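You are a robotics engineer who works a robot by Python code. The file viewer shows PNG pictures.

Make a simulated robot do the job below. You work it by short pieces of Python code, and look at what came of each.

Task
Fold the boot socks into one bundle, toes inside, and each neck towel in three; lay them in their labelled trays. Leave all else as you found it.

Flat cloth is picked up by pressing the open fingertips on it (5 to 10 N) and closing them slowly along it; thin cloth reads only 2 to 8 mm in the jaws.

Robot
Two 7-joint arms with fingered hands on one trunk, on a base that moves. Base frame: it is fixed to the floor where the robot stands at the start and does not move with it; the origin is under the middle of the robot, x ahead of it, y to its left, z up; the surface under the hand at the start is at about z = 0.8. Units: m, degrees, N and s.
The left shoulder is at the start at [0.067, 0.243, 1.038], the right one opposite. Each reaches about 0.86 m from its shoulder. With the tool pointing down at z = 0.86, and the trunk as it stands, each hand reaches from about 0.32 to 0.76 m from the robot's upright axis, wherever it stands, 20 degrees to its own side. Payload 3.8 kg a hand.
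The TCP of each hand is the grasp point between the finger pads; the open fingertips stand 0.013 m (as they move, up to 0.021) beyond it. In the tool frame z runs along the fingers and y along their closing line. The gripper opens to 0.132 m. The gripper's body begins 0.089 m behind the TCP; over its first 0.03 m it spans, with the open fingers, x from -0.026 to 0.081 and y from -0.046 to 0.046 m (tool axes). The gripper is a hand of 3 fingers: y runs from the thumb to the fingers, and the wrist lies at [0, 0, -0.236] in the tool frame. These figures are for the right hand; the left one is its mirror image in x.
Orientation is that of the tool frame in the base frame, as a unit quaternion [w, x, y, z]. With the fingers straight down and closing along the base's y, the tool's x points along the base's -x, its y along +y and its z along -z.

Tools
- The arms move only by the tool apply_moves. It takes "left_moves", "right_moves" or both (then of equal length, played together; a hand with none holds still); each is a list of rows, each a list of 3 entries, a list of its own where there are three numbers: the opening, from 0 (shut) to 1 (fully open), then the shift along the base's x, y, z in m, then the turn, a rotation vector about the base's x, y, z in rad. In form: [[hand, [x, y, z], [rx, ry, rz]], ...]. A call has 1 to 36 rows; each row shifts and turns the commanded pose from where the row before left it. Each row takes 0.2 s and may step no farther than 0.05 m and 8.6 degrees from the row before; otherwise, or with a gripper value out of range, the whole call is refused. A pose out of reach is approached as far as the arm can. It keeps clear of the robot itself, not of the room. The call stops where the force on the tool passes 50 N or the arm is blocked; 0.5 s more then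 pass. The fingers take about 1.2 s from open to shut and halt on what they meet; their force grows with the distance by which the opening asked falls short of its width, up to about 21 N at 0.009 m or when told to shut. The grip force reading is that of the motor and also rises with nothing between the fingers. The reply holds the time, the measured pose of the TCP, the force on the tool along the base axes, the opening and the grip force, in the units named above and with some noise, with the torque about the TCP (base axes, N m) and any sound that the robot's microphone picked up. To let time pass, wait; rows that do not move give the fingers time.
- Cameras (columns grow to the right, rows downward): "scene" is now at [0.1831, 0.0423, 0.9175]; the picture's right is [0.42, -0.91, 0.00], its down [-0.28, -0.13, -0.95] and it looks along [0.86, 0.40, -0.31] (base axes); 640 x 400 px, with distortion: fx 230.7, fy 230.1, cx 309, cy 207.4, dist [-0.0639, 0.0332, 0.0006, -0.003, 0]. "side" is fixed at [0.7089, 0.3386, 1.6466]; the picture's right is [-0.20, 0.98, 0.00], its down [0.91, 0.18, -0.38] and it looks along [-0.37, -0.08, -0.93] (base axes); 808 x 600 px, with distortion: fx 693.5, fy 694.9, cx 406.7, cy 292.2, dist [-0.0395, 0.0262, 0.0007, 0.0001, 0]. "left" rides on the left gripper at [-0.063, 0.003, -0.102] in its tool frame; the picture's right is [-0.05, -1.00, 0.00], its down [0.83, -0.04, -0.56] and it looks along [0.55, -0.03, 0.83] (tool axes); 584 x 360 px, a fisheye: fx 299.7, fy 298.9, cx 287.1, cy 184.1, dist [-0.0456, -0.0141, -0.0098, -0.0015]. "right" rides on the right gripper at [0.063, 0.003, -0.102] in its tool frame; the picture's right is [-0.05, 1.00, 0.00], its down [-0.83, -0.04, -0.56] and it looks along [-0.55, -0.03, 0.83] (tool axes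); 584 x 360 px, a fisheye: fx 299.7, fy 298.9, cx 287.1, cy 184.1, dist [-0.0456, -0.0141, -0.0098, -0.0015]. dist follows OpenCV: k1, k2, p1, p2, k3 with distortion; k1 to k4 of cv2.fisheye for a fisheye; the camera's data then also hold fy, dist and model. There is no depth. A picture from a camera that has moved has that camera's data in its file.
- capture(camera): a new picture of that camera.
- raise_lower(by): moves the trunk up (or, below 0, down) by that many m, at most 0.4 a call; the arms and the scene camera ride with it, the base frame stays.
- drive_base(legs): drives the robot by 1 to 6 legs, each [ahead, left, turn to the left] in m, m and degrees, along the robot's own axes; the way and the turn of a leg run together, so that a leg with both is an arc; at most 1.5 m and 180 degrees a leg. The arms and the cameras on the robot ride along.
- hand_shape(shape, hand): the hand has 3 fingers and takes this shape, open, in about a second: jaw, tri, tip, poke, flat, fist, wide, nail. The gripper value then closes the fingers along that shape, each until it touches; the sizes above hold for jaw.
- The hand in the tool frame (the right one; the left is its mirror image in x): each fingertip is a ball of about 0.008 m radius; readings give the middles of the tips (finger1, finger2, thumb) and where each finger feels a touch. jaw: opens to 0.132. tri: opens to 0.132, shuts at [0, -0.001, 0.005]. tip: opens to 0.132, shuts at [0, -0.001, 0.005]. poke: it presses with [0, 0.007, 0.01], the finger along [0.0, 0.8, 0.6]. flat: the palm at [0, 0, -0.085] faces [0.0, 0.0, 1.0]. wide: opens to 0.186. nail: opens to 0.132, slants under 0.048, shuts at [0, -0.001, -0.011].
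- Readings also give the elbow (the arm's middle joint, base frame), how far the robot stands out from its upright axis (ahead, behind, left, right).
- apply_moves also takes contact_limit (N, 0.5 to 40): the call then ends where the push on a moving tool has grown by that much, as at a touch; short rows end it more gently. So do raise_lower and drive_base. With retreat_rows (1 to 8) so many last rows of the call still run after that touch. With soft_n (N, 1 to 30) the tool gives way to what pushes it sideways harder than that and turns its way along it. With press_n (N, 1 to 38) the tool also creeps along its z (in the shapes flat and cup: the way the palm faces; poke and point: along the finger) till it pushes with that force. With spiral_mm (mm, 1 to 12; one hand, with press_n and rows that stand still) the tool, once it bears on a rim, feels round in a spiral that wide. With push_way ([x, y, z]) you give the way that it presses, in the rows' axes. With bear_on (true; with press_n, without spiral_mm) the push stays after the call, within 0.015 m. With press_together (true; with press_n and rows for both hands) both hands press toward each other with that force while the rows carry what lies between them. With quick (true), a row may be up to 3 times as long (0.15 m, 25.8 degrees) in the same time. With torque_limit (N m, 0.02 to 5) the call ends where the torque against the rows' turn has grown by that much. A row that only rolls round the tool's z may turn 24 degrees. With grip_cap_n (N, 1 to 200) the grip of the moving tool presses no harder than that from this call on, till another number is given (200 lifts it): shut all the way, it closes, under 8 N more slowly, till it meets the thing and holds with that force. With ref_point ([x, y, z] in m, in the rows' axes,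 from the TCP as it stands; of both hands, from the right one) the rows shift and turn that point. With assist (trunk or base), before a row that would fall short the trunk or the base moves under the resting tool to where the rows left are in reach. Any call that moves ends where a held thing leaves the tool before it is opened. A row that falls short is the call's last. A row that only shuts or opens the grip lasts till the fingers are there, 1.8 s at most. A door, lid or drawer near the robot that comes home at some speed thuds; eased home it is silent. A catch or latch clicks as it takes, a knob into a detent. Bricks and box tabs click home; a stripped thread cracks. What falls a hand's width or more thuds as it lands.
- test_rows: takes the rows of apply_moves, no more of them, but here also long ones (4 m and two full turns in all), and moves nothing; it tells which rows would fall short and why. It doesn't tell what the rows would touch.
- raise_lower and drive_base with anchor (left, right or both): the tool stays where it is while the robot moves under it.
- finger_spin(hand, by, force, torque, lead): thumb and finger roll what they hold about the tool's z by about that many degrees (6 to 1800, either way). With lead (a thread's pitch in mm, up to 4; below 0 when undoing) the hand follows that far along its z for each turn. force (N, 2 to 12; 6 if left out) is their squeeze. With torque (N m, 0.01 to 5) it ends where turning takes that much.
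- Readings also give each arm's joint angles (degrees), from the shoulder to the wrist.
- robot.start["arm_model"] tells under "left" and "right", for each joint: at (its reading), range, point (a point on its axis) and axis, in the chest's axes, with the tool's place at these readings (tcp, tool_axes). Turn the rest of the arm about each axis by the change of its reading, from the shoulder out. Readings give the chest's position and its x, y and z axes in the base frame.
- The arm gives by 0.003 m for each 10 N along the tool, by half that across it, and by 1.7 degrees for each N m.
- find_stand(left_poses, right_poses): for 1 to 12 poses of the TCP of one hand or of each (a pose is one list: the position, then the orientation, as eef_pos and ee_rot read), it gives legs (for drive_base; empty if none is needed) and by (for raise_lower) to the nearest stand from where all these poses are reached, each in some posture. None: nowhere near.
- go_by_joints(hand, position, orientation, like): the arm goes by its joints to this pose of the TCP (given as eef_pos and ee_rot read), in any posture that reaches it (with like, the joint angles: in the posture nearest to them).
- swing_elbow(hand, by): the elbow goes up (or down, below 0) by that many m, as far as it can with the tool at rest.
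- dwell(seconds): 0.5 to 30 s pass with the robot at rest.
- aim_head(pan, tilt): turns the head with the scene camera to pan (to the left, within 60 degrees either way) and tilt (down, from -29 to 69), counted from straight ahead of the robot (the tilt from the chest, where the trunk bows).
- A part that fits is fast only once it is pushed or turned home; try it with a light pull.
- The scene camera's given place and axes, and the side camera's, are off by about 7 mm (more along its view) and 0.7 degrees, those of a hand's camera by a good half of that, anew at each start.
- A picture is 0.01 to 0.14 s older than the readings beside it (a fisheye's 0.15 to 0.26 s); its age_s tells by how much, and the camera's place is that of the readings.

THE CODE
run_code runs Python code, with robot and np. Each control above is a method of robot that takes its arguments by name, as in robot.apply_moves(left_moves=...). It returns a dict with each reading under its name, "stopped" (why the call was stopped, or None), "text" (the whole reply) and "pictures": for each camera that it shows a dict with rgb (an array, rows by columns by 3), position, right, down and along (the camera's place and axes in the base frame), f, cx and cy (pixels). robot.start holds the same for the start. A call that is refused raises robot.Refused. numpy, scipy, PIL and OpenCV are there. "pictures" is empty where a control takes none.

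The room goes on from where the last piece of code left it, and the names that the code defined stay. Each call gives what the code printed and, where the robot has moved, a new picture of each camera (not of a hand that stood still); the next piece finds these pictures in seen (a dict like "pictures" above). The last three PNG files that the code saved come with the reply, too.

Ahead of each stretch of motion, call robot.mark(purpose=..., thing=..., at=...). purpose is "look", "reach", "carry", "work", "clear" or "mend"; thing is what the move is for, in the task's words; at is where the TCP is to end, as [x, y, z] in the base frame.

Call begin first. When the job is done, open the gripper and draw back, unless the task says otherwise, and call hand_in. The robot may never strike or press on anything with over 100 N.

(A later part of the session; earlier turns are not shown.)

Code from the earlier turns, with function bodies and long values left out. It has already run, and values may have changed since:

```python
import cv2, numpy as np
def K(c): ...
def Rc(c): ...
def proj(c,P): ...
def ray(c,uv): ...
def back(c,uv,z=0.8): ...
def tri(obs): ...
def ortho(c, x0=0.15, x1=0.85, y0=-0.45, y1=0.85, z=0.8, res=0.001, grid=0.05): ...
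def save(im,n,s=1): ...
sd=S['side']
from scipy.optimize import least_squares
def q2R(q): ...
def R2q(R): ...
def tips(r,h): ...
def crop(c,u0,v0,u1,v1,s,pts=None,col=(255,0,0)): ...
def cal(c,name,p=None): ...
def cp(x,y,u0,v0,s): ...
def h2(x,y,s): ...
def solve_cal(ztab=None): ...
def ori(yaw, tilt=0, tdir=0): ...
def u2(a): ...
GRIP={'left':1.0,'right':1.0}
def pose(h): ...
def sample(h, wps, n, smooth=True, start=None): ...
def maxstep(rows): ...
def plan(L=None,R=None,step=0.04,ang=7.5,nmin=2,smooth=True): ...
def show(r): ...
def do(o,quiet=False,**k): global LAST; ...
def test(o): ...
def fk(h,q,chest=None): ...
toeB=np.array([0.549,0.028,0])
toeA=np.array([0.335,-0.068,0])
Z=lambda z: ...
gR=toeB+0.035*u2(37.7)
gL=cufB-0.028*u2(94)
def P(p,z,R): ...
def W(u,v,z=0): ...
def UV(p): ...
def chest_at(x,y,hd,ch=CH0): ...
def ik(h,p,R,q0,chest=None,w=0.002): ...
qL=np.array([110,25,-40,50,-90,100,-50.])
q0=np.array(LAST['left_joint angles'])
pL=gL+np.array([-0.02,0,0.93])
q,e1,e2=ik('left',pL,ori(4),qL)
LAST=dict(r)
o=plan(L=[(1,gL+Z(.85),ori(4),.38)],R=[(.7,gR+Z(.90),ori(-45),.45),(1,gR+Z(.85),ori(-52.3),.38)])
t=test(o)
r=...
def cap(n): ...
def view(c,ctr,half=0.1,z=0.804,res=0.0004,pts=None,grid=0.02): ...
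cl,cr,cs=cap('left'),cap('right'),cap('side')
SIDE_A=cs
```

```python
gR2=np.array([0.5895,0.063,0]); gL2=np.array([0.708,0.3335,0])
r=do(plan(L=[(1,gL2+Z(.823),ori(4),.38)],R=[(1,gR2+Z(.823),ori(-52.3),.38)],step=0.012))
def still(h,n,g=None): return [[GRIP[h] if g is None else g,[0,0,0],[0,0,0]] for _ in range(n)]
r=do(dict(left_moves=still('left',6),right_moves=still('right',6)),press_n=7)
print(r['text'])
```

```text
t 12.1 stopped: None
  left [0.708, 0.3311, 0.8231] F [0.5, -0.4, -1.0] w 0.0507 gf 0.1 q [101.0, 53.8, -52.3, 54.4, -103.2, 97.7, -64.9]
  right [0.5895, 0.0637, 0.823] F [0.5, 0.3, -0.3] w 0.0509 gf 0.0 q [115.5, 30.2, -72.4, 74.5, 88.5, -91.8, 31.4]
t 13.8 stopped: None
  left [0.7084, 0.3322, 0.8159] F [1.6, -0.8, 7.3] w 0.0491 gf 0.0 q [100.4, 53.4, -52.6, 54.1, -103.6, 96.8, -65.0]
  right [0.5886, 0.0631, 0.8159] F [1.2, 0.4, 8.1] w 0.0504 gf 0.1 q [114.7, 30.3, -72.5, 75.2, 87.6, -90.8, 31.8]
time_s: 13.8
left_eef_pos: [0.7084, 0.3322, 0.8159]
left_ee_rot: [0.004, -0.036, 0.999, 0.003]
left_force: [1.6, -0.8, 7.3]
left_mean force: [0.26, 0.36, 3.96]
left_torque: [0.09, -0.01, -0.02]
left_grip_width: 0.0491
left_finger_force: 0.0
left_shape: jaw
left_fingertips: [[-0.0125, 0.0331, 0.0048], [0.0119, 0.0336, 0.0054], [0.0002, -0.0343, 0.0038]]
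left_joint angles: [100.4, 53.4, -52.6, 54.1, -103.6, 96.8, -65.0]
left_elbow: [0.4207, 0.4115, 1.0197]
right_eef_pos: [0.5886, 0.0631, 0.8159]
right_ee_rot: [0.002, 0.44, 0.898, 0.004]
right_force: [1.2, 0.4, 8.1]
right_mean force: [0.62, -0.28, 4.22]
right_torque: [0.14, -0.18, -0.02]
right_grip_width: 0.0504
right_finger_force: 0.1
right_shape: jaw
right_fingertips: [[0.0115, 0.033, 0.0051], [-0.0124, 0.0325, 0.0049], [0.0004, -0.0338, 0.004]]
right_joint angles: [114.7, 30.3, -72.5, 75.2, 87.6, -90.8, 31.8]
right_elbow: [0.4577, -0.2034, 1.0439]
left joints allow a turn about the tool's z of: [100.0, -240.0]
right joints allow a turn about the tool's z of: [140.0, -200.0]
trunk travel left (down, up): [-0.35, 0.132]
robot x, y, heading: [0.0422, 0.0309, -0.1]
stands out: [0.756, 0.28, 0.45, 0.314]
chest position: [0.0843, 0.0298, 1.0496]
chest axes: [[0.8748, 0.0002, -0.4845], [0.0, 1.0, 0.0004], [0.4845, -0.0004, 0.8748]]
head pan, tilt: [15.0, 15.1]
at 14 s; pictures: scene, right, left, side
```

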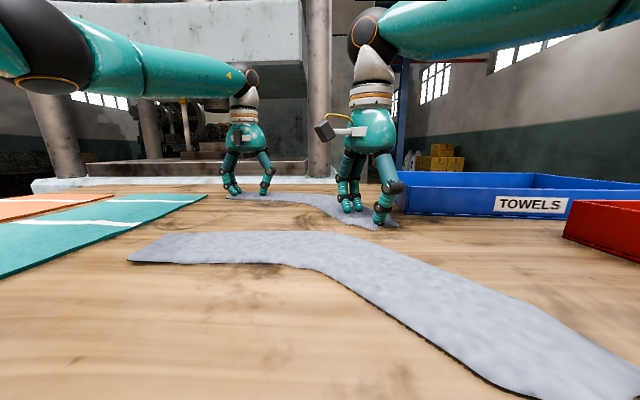

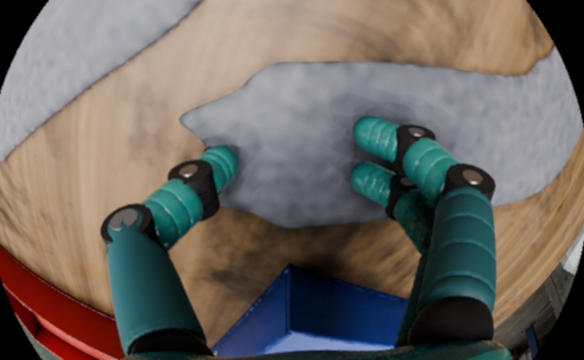

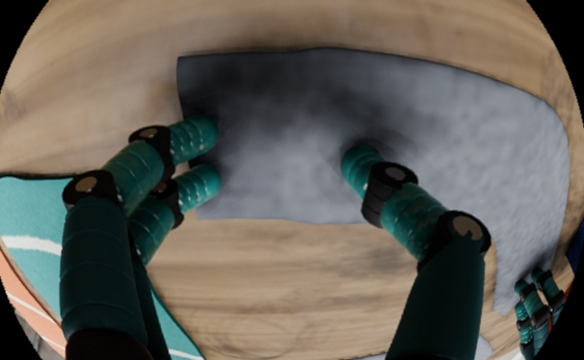

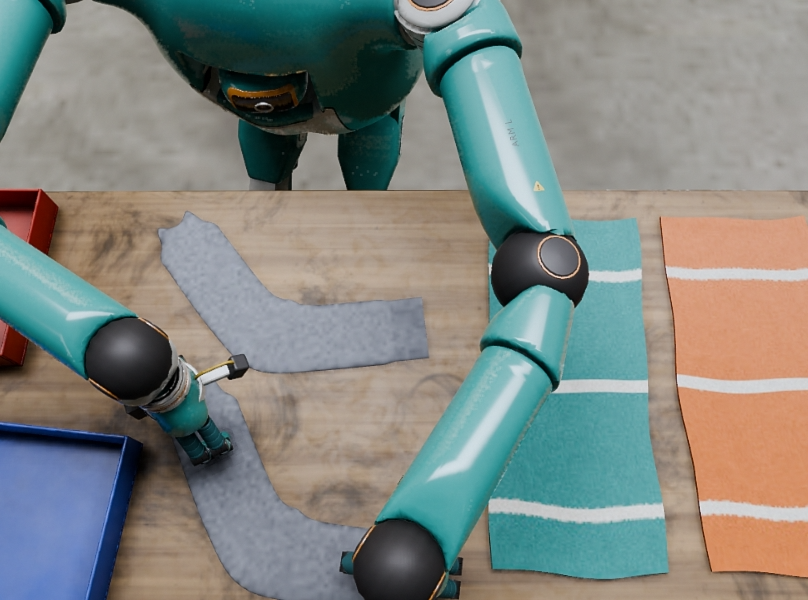

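```python
def closing(h,d,n=8,g1=0.0,hold=3,frac=1.0):
    g0=GRIP[h]; sh=(g0-g1)*0.132/2*frac/n*np.asarray(d)
    return [[float(g0+(g1-g0)*(i+1)/n),sh.tolist(),[0,0,0]] for i in range(n)]+[[g1,[0,0,0],[0,0,0]] for _ in range(hold)]
r=do(dict(left_moves=closing('left',-u2(94)),right_moves=closing('right',u2(37.7))),press_n=7)
print(r['left_fingertips'],r['right_fingertips']); print([ (k,r[k]) for k in r if 'touch' in k])
```

```text
t 16.5 stopped: None
  left [0.7102, 0.3068, 0.813] F [0.8, 1.7, 8.2] w 0.008 gf 21.5 q [101.0, 51.1, -53.1, 54.3, -103.9, 96.8, -62.5]
  right [0.6082, 0.0775, 0.8129] F [-1.3, -1.1, 7.6] w 0.0078 gf 21.6 q [115.8, 25.4, -72.6, 65.2, 87.4, -91.0, 26.8]
[[-0.0121, 0.0069, 0.0024], [0.0123, 0.007, 0.0036], [-0.0001, -0.0056, 0.0014]] [[0.0114, 0.0057, 0.0037], [-0.0123, 0.0055, 0.0029], [0.0002, -0.0059, 0.0004]]
[]
at 16 s; pictures: scene, right, left, side
```

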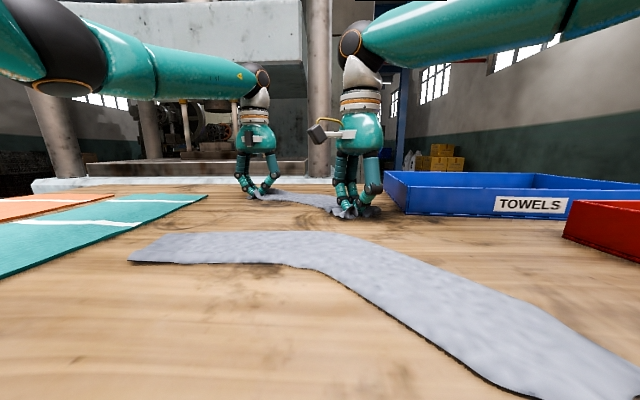

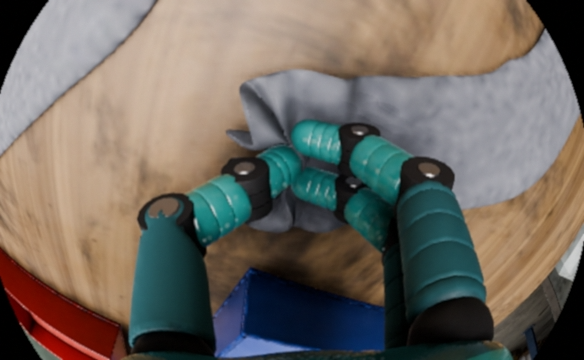

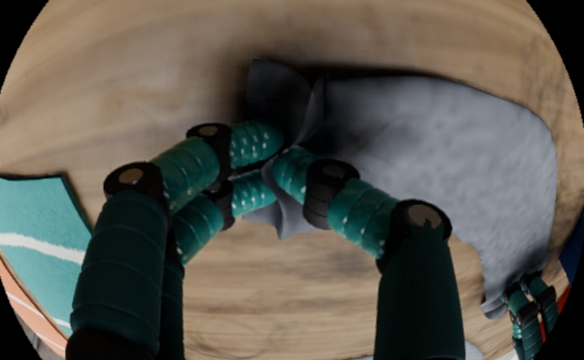

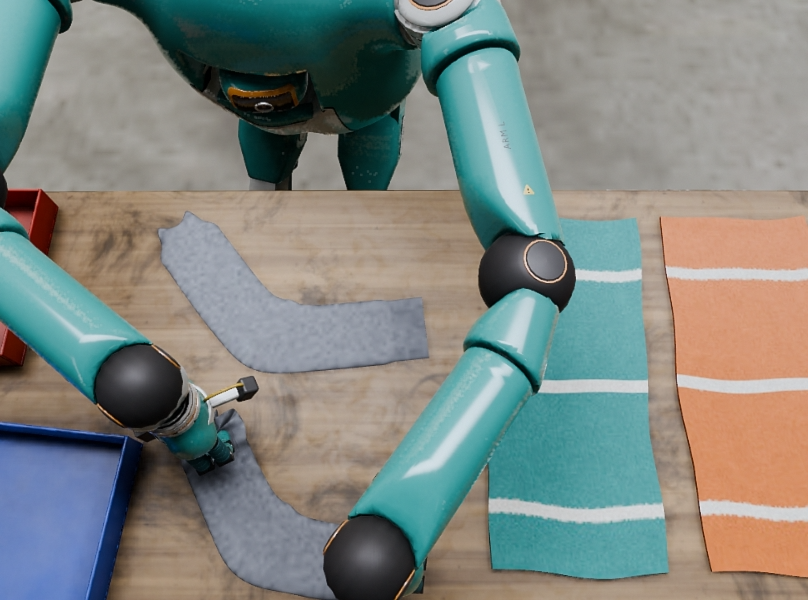

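```python
def sockmask(c,x0=0.25,x1=0.85,y0=-0.15,y1=0.45,z=0.804,res=0.001):
    im=ortho(c,x0,x1,y0,y1,z,res,0).astype(int); r_,g_,b_=im[...,0],im[...,1],im[...,2]
    m=((b_-r_>0)&(b_-r_<40)&(abs(g_-r_)<20)&(r_>50)).astype(np.uint8)
    m=cv2.morphologyEx(m,cv2.MORPH_OPEN,np.ones((3,3))); m=cv2.morphologyEx(m,cv2.MORPH_CLOSE,np.ones((3,3)))
    return m
def contour_at(m,p,x1=0.85,y1=0.45,res=0.001):
    n,lab=cv2.connectedComponents(m); k=lab[int((x1-p[0])/res),int((y1-p[1])/res)]
    cs_,_=cv2.findContours((lab==k).astype(np.uint8),cv2.RETR_EXTERNAL,cv2.CHAIN_APPROX_NONE)
    c=max(cs_,key=len)[:,0,:]; return np.c_[x1-c[:,1]*res,y1-c[:,0]*res]
CA=contour_at(sockmask(SIDE_A),(0.46,0.12)); CB=contour_at(sockmask(cal(sd,'side')),(0.7,0.17))
CBv=CB[proj(cal(sd,'side'),np.c_[CB,np.full(len(CB),.804)])[:,1]<594]
from scipy.spatial import cKDTree
tA=cKDTree(CA)
def xf(x,p): c,s_=np.cos(x[2]),np.sin(x[2]); return (np.asarray(p)[...,:2]-toeB[:2])@np.array([[c,s_],[-s_,c]])+x[:2]
sol=least_squares(lambda x:tA.query(xf(x,CBv))[0],[*toeA[:2],np.radians(12)],diff_step=1e-3,loss='soft_l1',f_scale=0.002)
XF=sol.x; print(XF,np.degrees(XF[2]),np.abs(sol.fun).mean())
pl,_=pose('left'); pr,_=pose('right')
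dL=np.r_[xf(XF,pl),0]; dR=np.r_[xf(XF,pr),0]; dy=np.degrees(XF[2]); print(dL,dR)
def mid(p,d,t,z): q=p+(d-p)*t; q[2]=z; return q
o=plan(L=[(.4,mid(pl,dL,.08,.88),ori(4+1),0),(1,mid(pl,dL,.6,.935),ori(4+dy*.6),0)],R=[(.4,mid(pr,dR,.08,.88),ori(-52.3+1),0),(1,mid(pr,dR,.6,.935),ori(-52.3+dy*.6),0)],step=0.025)
t=test(o)
robot.mark(purpose="carry",thing="far boot sock onto the near one",at=[float(dL[0]),float(dL[1]),0.82])
if 'short' not in t['text']: r=do(o)
```

```text
[ 0.3354 -0.0684  0.2092] 11.983884490626702 0.0005910269625307194
[0.4352 0.2378 0.    ] [ 0.383  -0.0077  0.    ]
15 rows: every row is in reach
left fingertips at the last pose, as now bent (base frame): [[0.555, 0.275, 0.928], [0.532, 0.27, 0.928], [0.546, 0.261, 0.93]]
right fingertips at the last pose, as now bent (base frame): [[0.47, 0.039, 0.929], [0.486, 0.022, 0.929], [0.47, 0.022, 0.932]]
t 20.0 stopped: None
  left [0.5442, 0.2658, 0.9303] F [-0.6, -0.7, 0.4] w 0.0045 gf 21.1 q [107.2, 74.5, -55.6, 104.2, -80.4, 103.6, -22.3]
  right [0.4739, 0.0273, 0.9315] F [0.1, 0.1, -0.4] w 0.0039 gf 21.3 q [122.3, 43.4, -64.7, 104.9, 101.5, -99.9, 45.7]
at 20 s; pictures: scene, right, left, side
```

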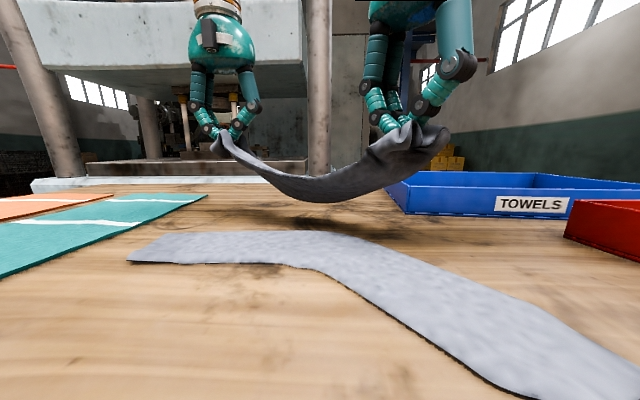

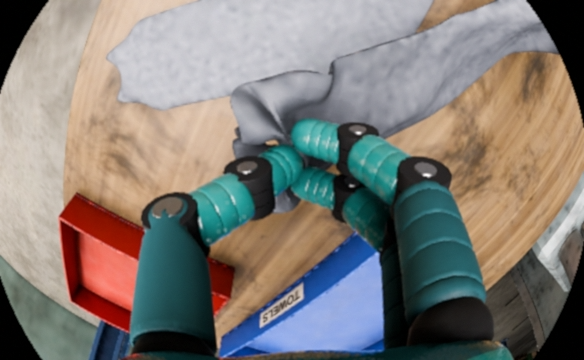

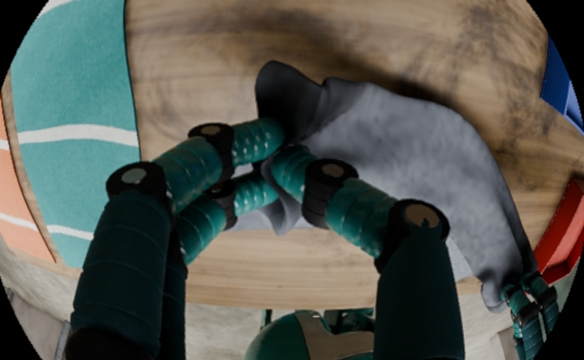

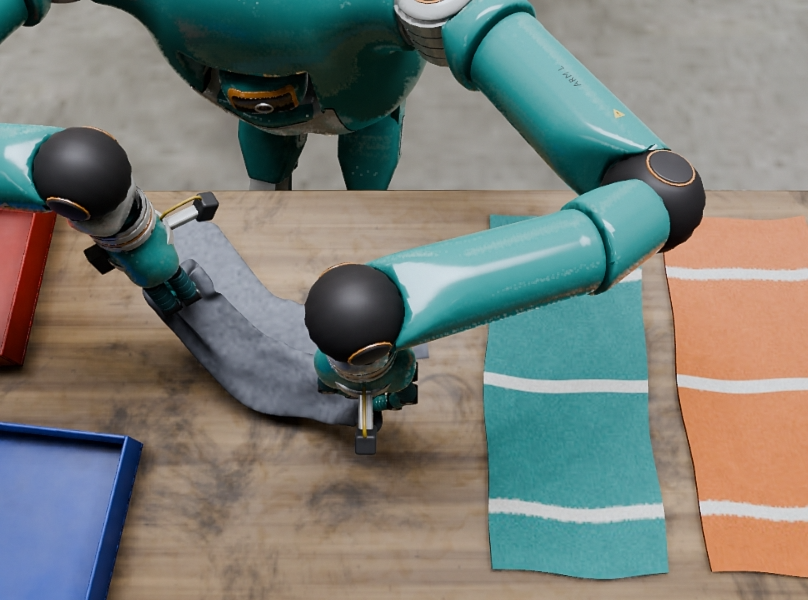

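```python
cs,ch=cap('side'),cap('scene')
print(tri([(cs,[285,416]),(ch,[320,202])]), tri([(cs,[262,411]),(ch,[335,201])]))
CAz=np.c_[CA,np.full(len(CA),.804)][::12]
save(np.vstack([crop(cs,120,190,440,440,3,CAz),crop(ch,160,90,480,300,3,CAz)]),'a.png')
```

```text
[0.5728 0.1453 0.8248] [0.5719 0.1193 0.828 ]
at 23 s; pictures: a.png
```

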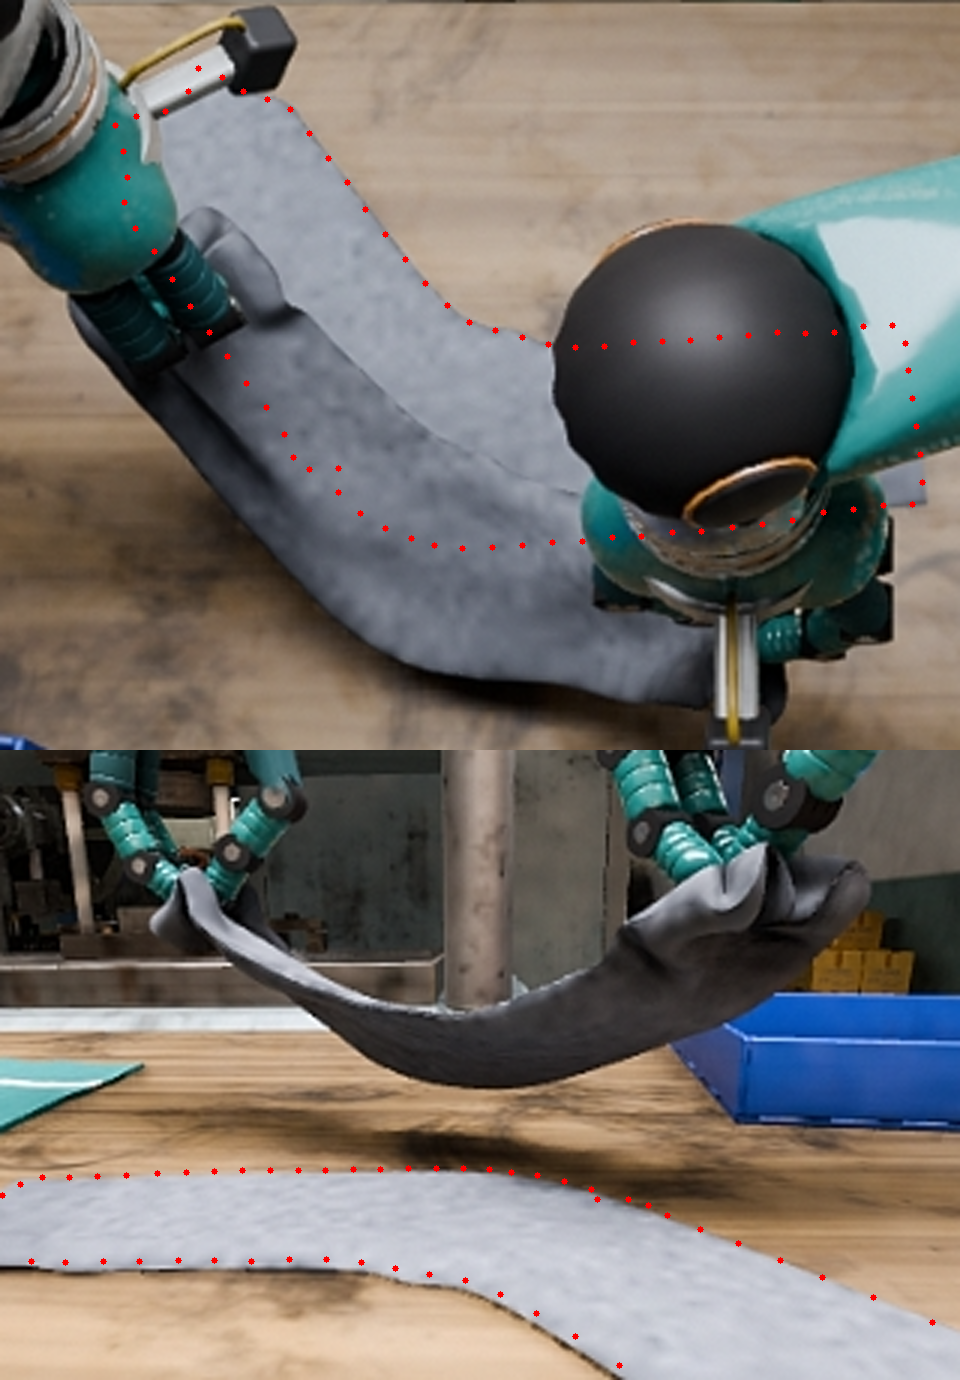

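```python
pl,_=pose('left'); pr,_=pose('right')
yl=4+dy; yr=-52.3+dy
prof=[(.35,.5,.915),(.5,.62,.897),(.75,.87,.862),(1,1,.824)]
o=plan(L=[(t,mid(pl,dL,f,z),ori(yl-dy*.4*(1-f)),0) for t,f,z in prof],R=[(t,mid(pr,dR,f,z),ori(yr-dy*.4*(1-f)),0) for t,f,z in prof],step=0.018)
t=test(o)
if 'short' not in t['text']: r=do(o)
cs,ch=cap('side'),cap('scene')
save(np.vstack([crop(cs,120,190,440,440,3,CAz),crop(ch,100,180,580,400,2,CAz)]),'a.png')
```

```text
11 rows: every row is in reach
left fingertips at the last pose, as now bent (base frame): [[0.446, 0.247, 0.821], [0.422, 0.241, 0.82], [0.437, 0.233, 0.823]]
right fingertips at the last pose, as now bent (base frame): [[0.378, 0.004, 0.82], [0.395, -0.013, 0.821], [0.379, -0.013, 0.823]]
t 28.9 stopped: None
  left [0.4368, 0.2379, 0.8234] F [0.5, 0.3, 0.7] w 0.0044 gf 20.9 q [94.7, 79.5, -59.0, 132.1, -87.2, 89.8, 1.2]
  right [0.384, -0.0083, 0.8242] F [0.1, 0.3, 0.8] w 0.004 gf 20.7 q [111.0, 47.1, -70.8, 129.7, 90.8, -91.6, 57.6]
at 29 s; pictures: scene, right, left, side, a.png
```

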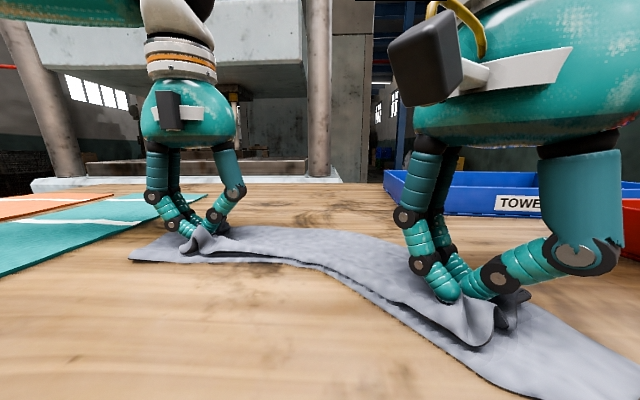

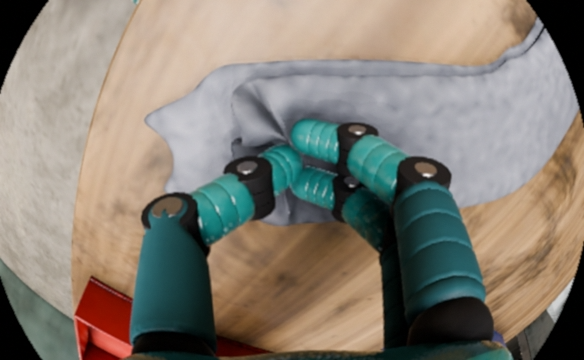

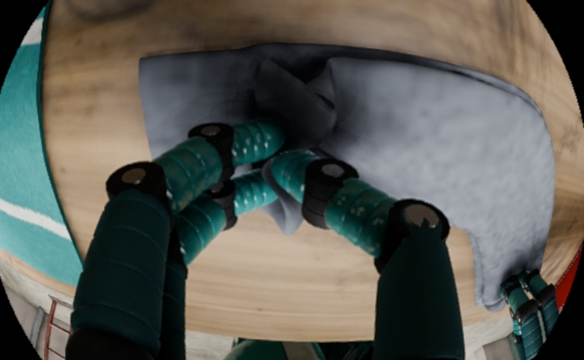

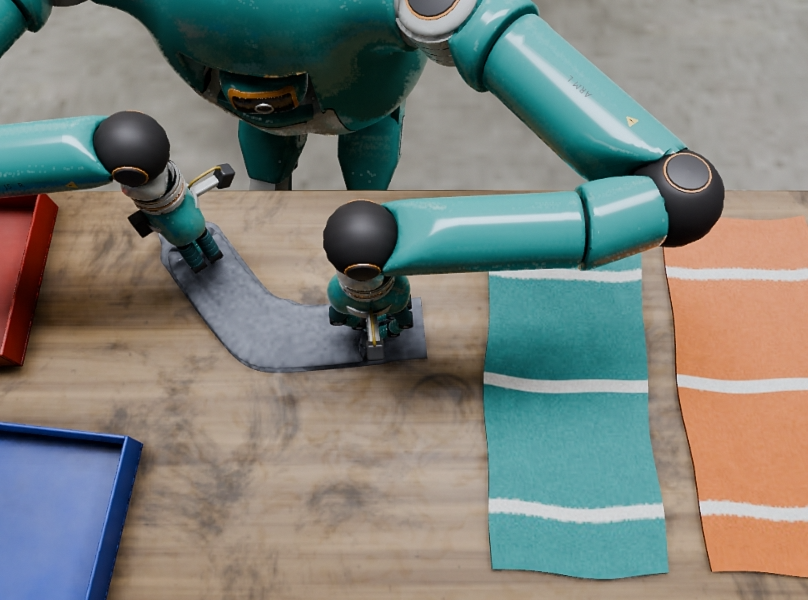

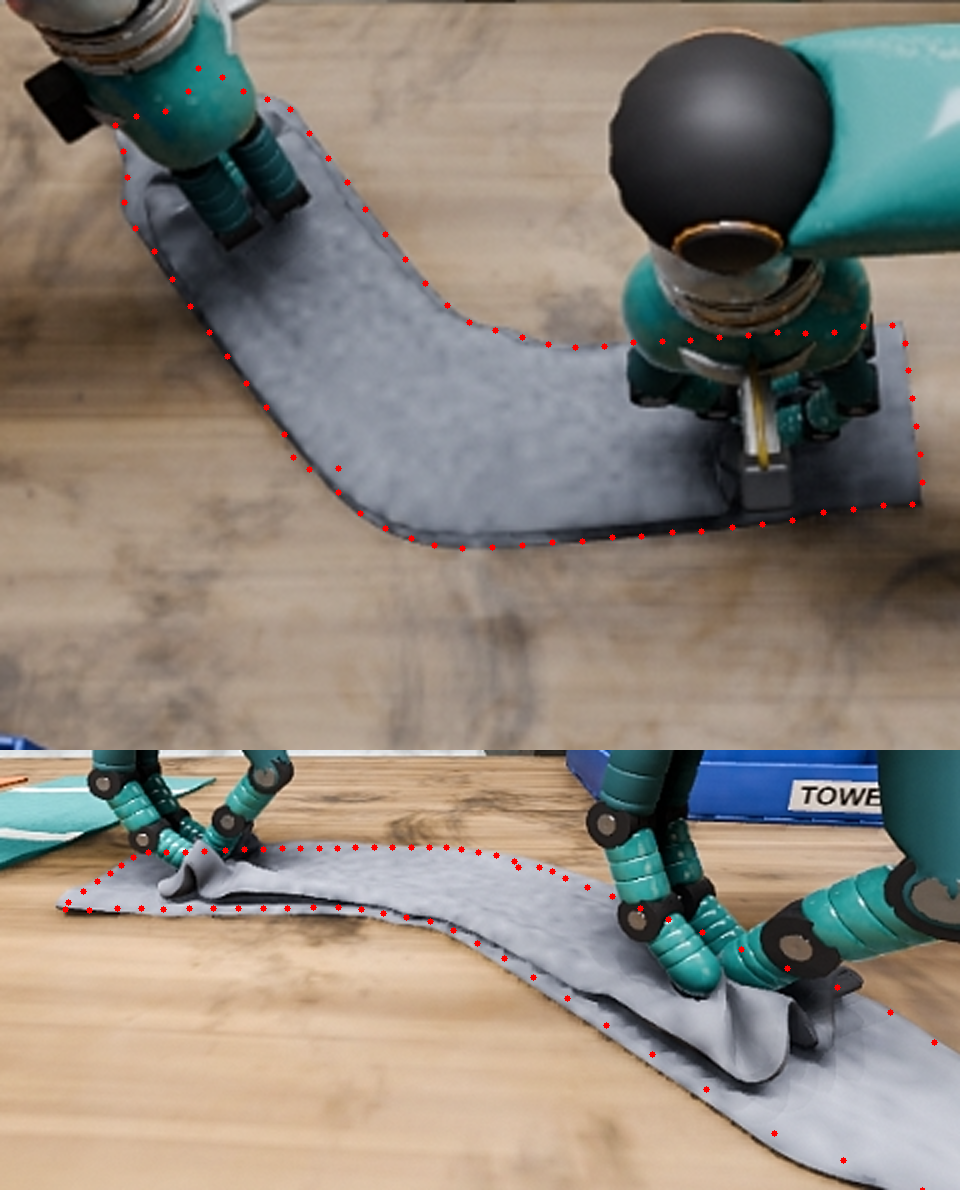

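```python
robot.mark(purpose="work",thing="boot socks, smooth the ends",at=[float(dL[0]),float(dL[1]),0.82])
def opening(h,d,n=8,g1=0.38,pre=4,hold=2,frac=1.0,g0=0.03):
    # d: direction in which the outer finger goes
    sh=(g1-g0)*0.132/2*frac/n*np.asarray(d)
    return still(h,pre)+[[float(g0+(g1-g0)*(i+1)/n),sh.tolist(),[0,0,0]] for i in range(n)]+[[g1,[0,0,0],[0,0,0]] for _ in range(hold)]
r=do(dict(left_moves=opening('left',u2(94+dy),g1=.40),right_moves=opening('right',-u2(37.7+dy),g1=.40)),press_n=3)
```

```text
t 32.5 stopped: None
  left [0.4303, 0.2619, 0.8241] F [0.9, -0.1, 0.3] w 0.0515 gf 0.1 q [92.3, 84.7, -57.9, 133.6, -86.5, 88.0, -2.3]
  right [0.3676, -0.0275, 0.8226] F [0.6, 0.0, -0.1] w 0.0521 gf 0.0 q [110.0, 50.0, -70.2, 134.7, 91.0, -91.5, 59.2]
at 33 s; pictures: scene, right, left, side
```

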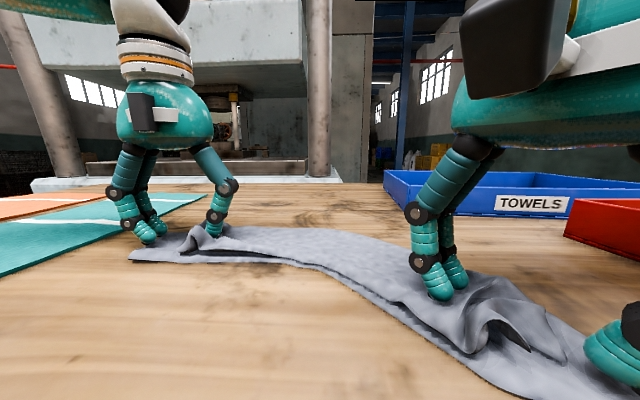

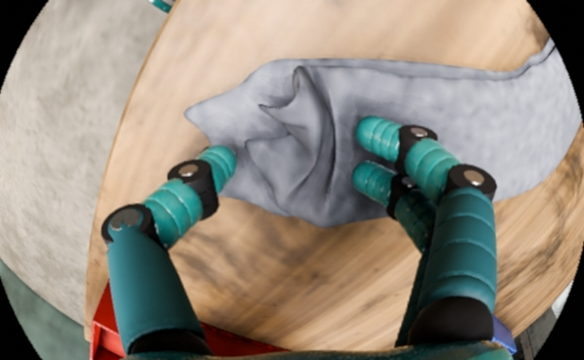

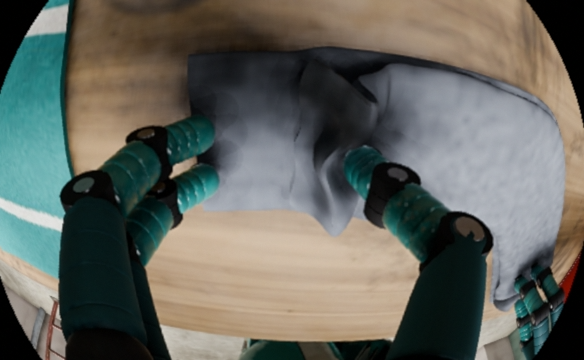

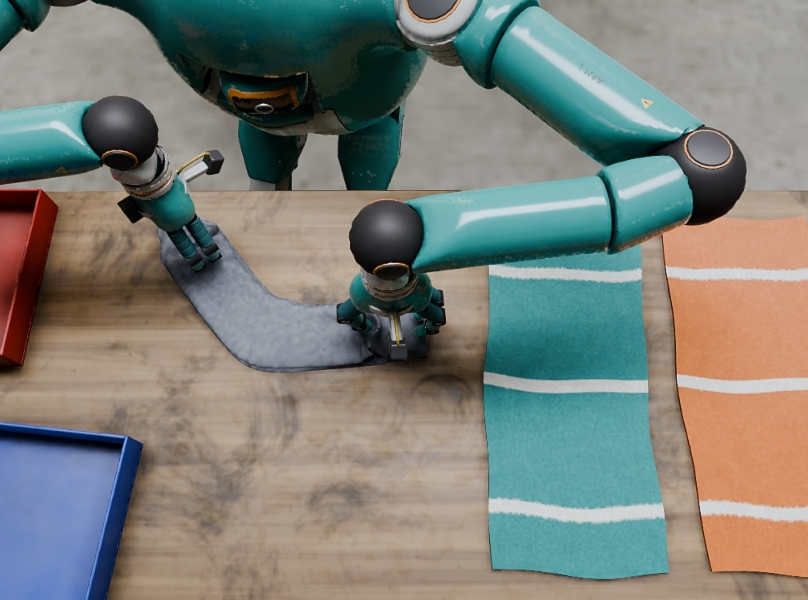

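```python
cl,cr,cs,ch=cap('left'),cap('right'),cap('side'),cap('scene')
save(np.vstack([crop(cl,150,20,450,260,3.5),crop(cr,150,20,450,260,3.5)]),'a.png')
save(np.vstack([crop(ch,110,190,290,280,6),crop(ch,400,250,640,400,4.5)]),'b.png')
save(np.hstack([view(cl,pose('left')[0],0.08,.807,0.0003,pts=tips(LAST,'left')),view(cr,pose('right')[0],0.08,.807,0.0003,pts=tips(LAST,'right'))]),'c.png')
print(r['text'][:600])
```

```text
time_s: 32.5
left_eef_pos: [0.4303, 0.2619, 0.8241]
left_ee_rot: [0.0, -0.136, 0.991, -0.001]
left_force: [0.9, -0.1, 0.3]
left_mean force: [-0.36, -0.22, -0.17]
left_torque: [-0.01, 0.0, 0.02]
left_grip_width: 0.0515
left_finger_force: 0.1
left_shape: jaw
left_fingertips: [[-0.013, 0.0342, 0.0052], [0.0118, 0.0337, 0.0052], [-0.0004, -0.0346, 0.0045]]
left_joint angles: [92.3, 84.7, -57.9, 133.6, -86.5, 88.0, -2.3]
left_elbow: [0.3108, 0.5356, 1.065]
right_eef_pos: [0.3676, -0.0275, 0.8226]
right_ee_rot: [0.001, 0.343, 0.939, -0.001]
right_force: [0.6, 0.0, -0.1]
right_mean force: [0.18, -0.2
at 33 s; pictures: a.png, b.png, c.png
```

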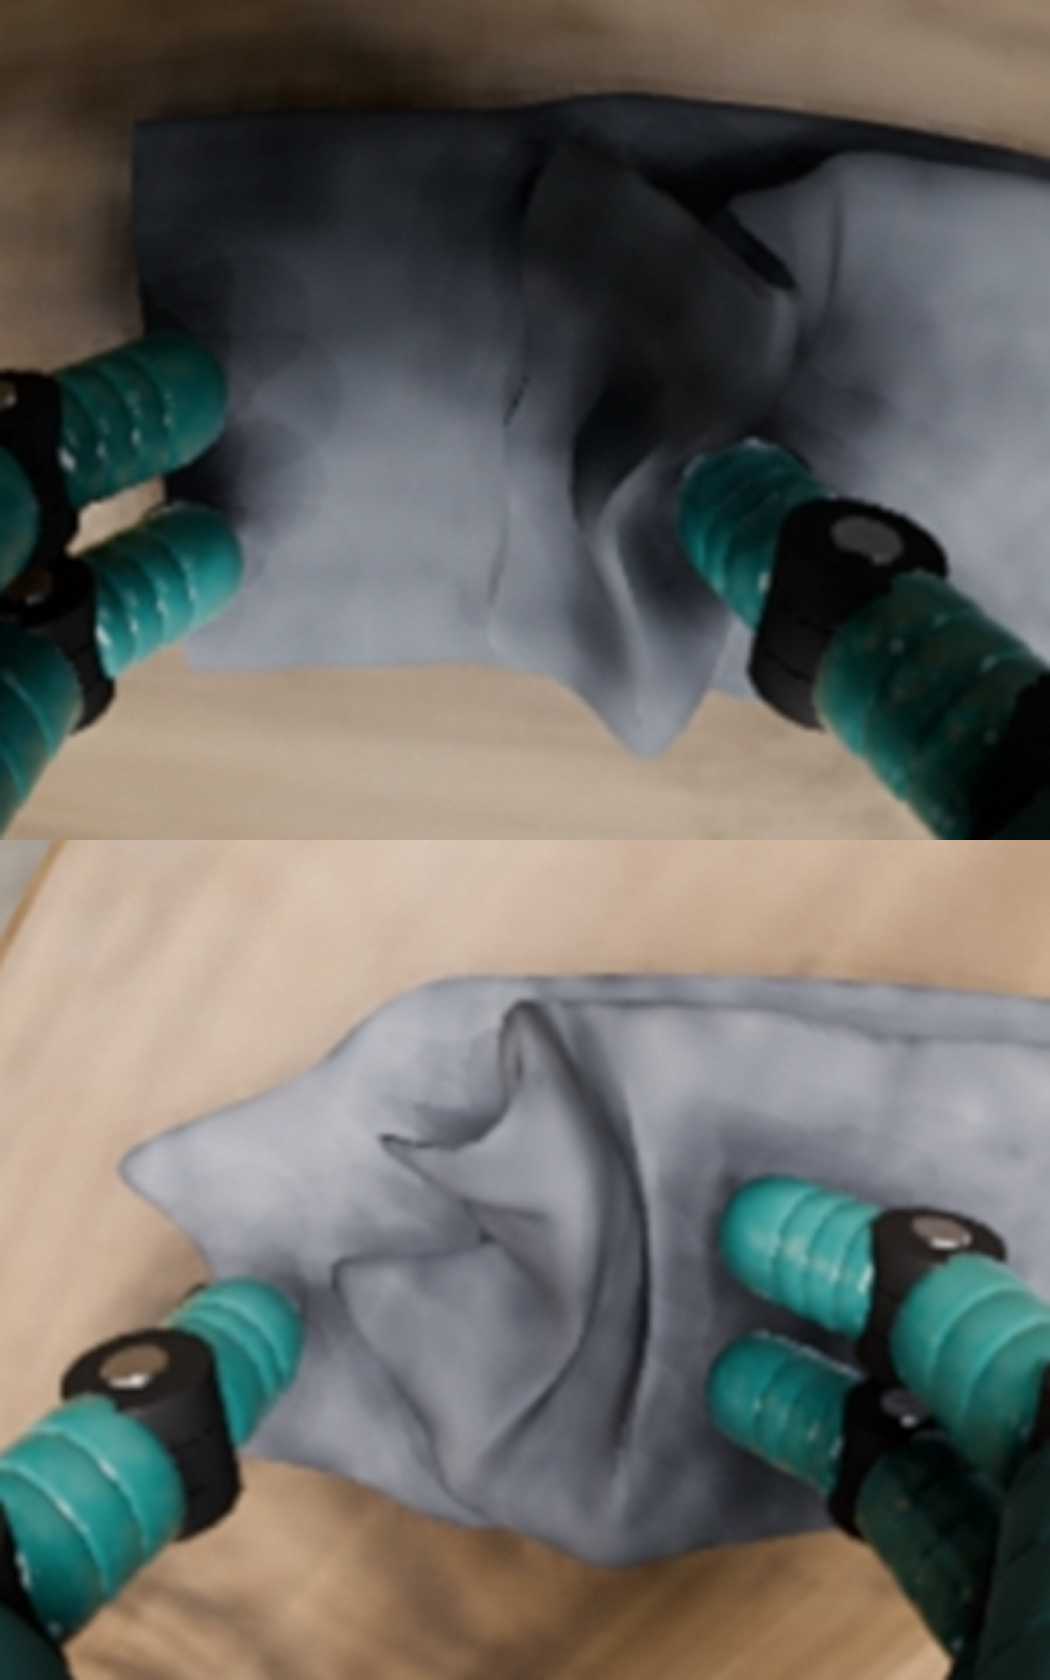

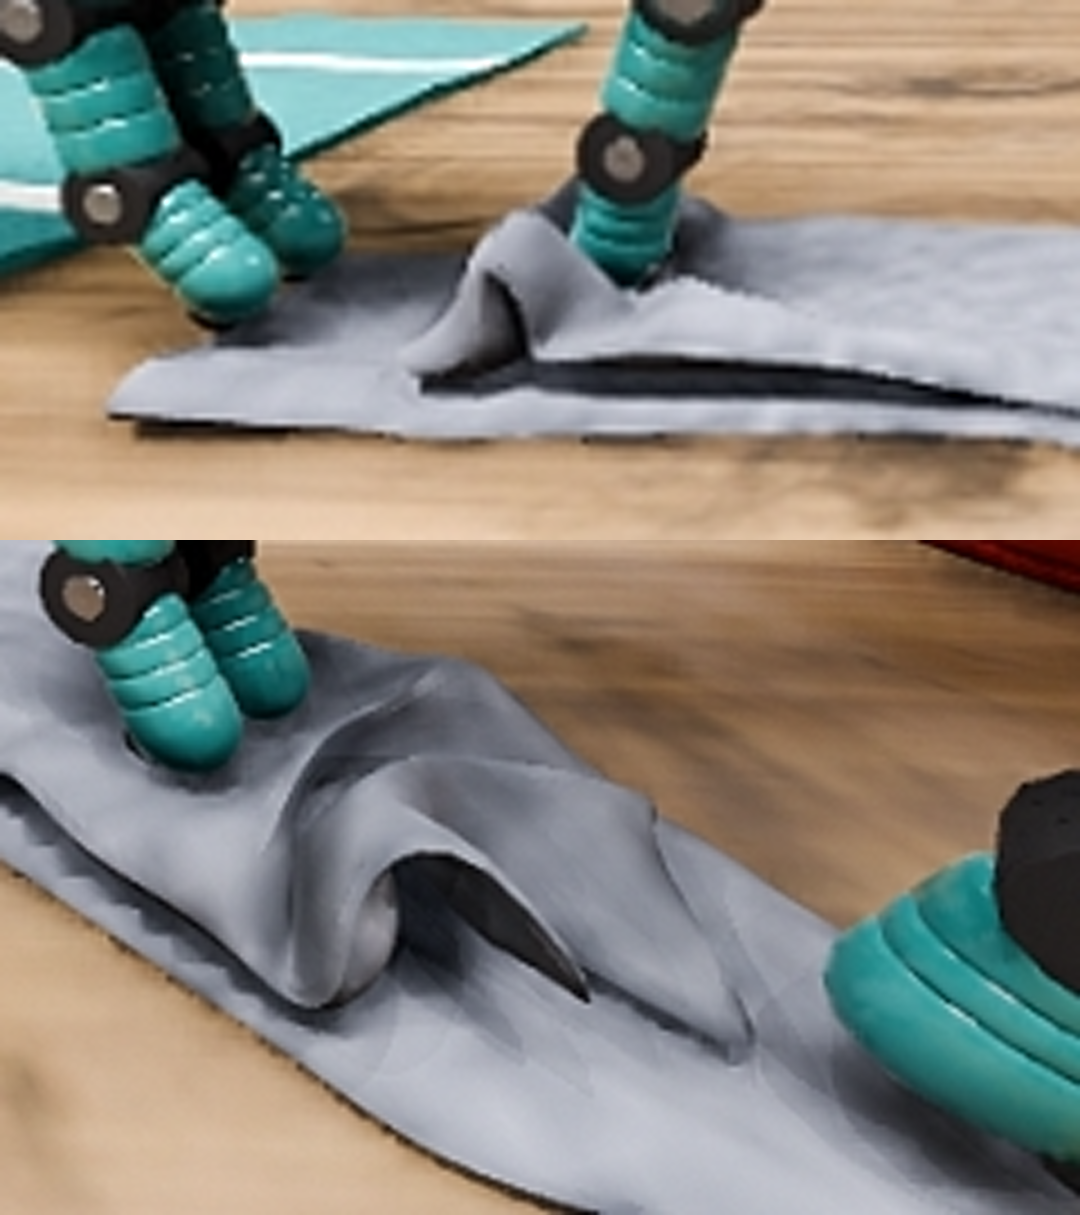

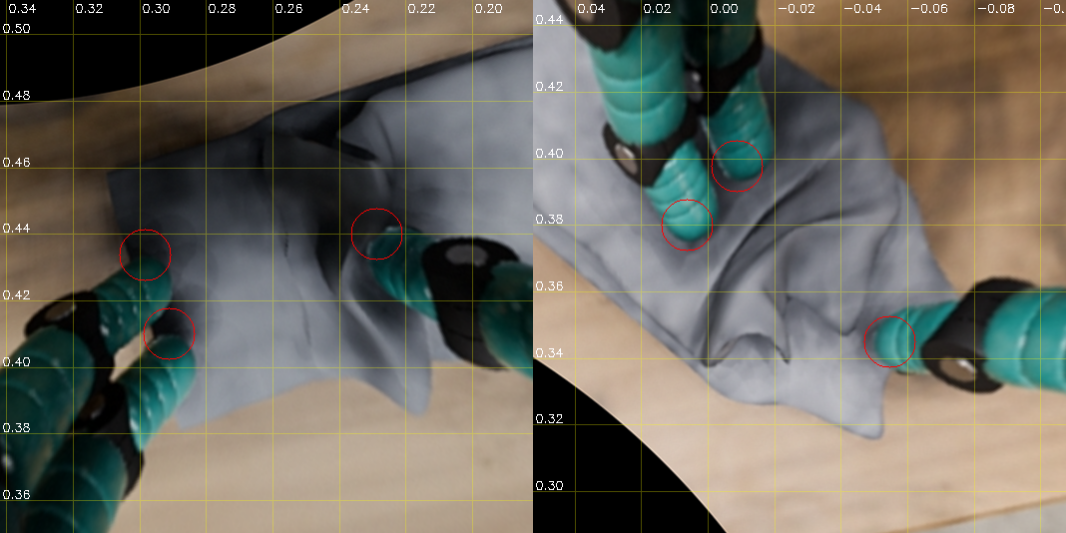

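```python
robot.mark(purpose="reach",thing="both boot socks, toes and cuffs",at=[float(dR[0]),float(dR[1]),0.817])
pl,_=pose('left'); pr,_=pose('right')
aF=37.7+dy; aL=94+dy
pr2=pr+0.002*u2(aF); pr2[2]=.820; pl2=pl-0.002*u2(aL); pl2[2]=.821
r=do(plan(L=[(1,pl2,ori(yl,1.5,aL+180),.40)],R=[(1,pr2,ori(yr,2.5,aF),.40)],nmin=2))
r=do(dict(left_moves=still('left',5),right_moves=still('right',5)),press_n=8)
print(r['left_torque'],r['right_torque'])
r=do(dict(left_moves=closing('left',-u2(aL)),right_moves=closing('right',u2(aF))),press_n=8)
```

```text
t 33.4 stopped: None
  left [0.4313, 0.2598, 0.8203] F [-0.3, -0.1, 0.7] w 0.0515 gf 0.0 q [91.2, 85.4, -57.6, 133.8, -86.8, 85.9, -2.3]
  right [0.368, -0.024, 0.8211] F [-0.1, 0.2, 0.6] w 0.0518 gf 0.0 q [109.0, 51.0, -69.9, 136.4, 88.5, -89.9, 59.9]
t 34.5 stopped: None
  left [0.4307, 0.2598, 0.8165] F [-0.2, 0.7, 8.6] w 0.0527 gf 0.0 q [90.8, 85.0, -57.9, 133.8, -87.7, 85.9, -2.1]
  right [0.3675, -0.0246, 0.8166] F [0.2, -0.1, 8.6] w 0.0523 gf 0.1 q [108.5, 50.8, -70.4, 136.3, 87.6, -89.8, 59.8]
[0.21, 0.06, 0.05] [-0.09, 0.08, -0.04]
t 37.2 stopped: None
  left [0.4361, 0.234, 0.8169] F [0.1, 1.9, 5.7] w 0.0042 gf 0.1 q [92.8, 79.4, -58.3, 132.2, -88.5, 88.1, 1.7]
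  right [0.3843, -0.0045, 0.8146] F [-0.6, -1.2, 8.7] w 0.014 gf 21.5 q [109.1, 47.5, -70.9, 131.1, 87.0, -90.0, 57.8]
at 37 s; pictures: scene, right, left, side
```

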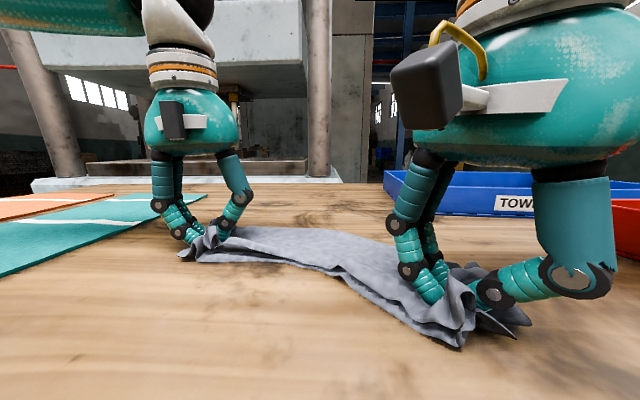

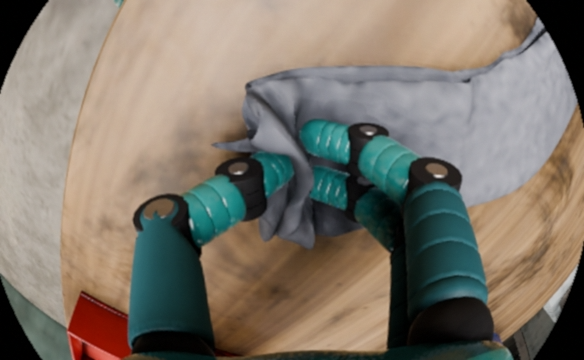

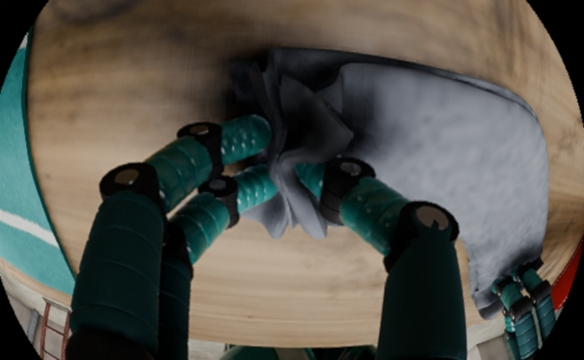

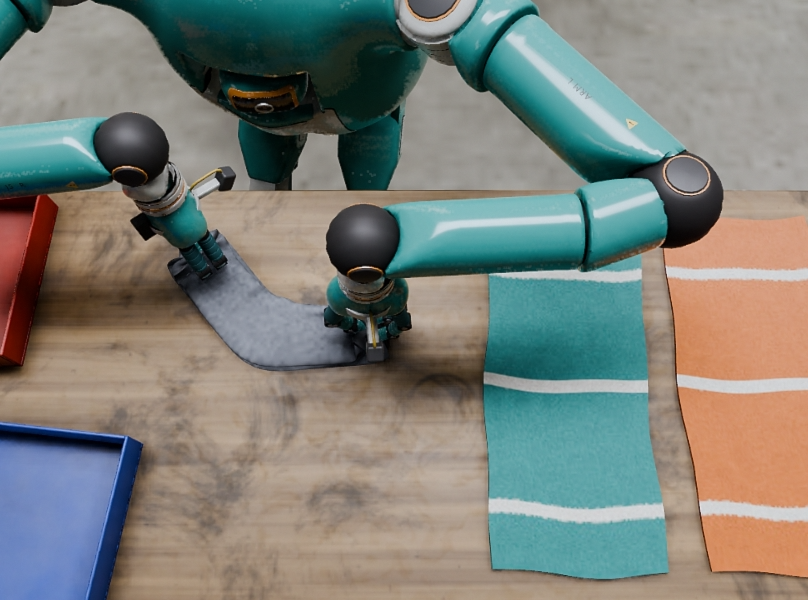

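```python
print(r['text'])
cl,cr,cs,ch=cap('left'),cap('right'),cap('side'),cap('scene')
save(np.vstack([crop(cl,150,20,450,260,3.5),crop(cr,150,20,450,260,3.5)]),'a.png')
save(np.vstack([crop(ch,110,190,290,280,6),crop(ch,360,230,600,380,4.5)]),'b.png')
```

```text
time_s: 37.2
left_eef_pos: [0.4361, 0.234, 0.8169]
left_ee_rot: [0.001, -0.144, 0.989, -0.015]
left_force: [0.1, 1.9, 5.7]
left_mean force: [-0.03, 1.19, 8.44]
left_torque: [-0.07, -0.01, 0.01]
left_grip_width: 0.0042
left_finger_force: 0.1
left_shape: jaw
left_fingertips: [[-0.0118, 0.0116, 0.0057], [0.0119, 0.007, 0.0061], [-0.001, -0.0144, 0.0046]]
left_joint angles: [92.8, 79.4, -58.3, 132.2, -88.5, 88.1, 1.7]
left_elbow: [0.3308, 0.5208, 1.0559]
right_eef_pos: [0.3843, -0.0045, 0.8146]
right_ee_rot: [0.006, 0.344, 0.939, 0.022]
right_force: [-0.6, -1.2, 8.7]
right_mean force: [-1.15, -1.14, 8.87]
right_torque: [0.0, -0.04, -0.03]
right_grip_width: 0.014
right_finger_force: 21.5
right_shape: jaw
right_fingertips: [[0.0118, 0.0094, 0.0027], [-0.0127, 0.0106, 0.0023], [-0.0002, -0.0097, 0.0007]]
right_joint angles: [109.1, 47.5, -70.9, 131.1, 87.0, -90.0, 57.8]
right_elbow: [0.4388, -0.3046, 1.0401]
left joints allow a turn about the tool's z of: [170.0, -170.0]
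right joints allow a turn about the tool's z of: [110.0, -230.0]
trunk travel left (down, up): [-0.35, 0.132]
robot x, y, heading: [0.0422, 0.031, -0.1]
stands out: [0.482, 0.28, 0.554, 0.397]
chest position: [0.0845, 0.0296, 1.0487]
chest axes: [[0.8739, 0.0001, -0.486], [0.0, 1.0, 0.0001], [0.486, -0.0001, 0.8739]]
head pan, tilt: [15.0, 15.1]
at 37 s; pictures: a.png, b.png
```

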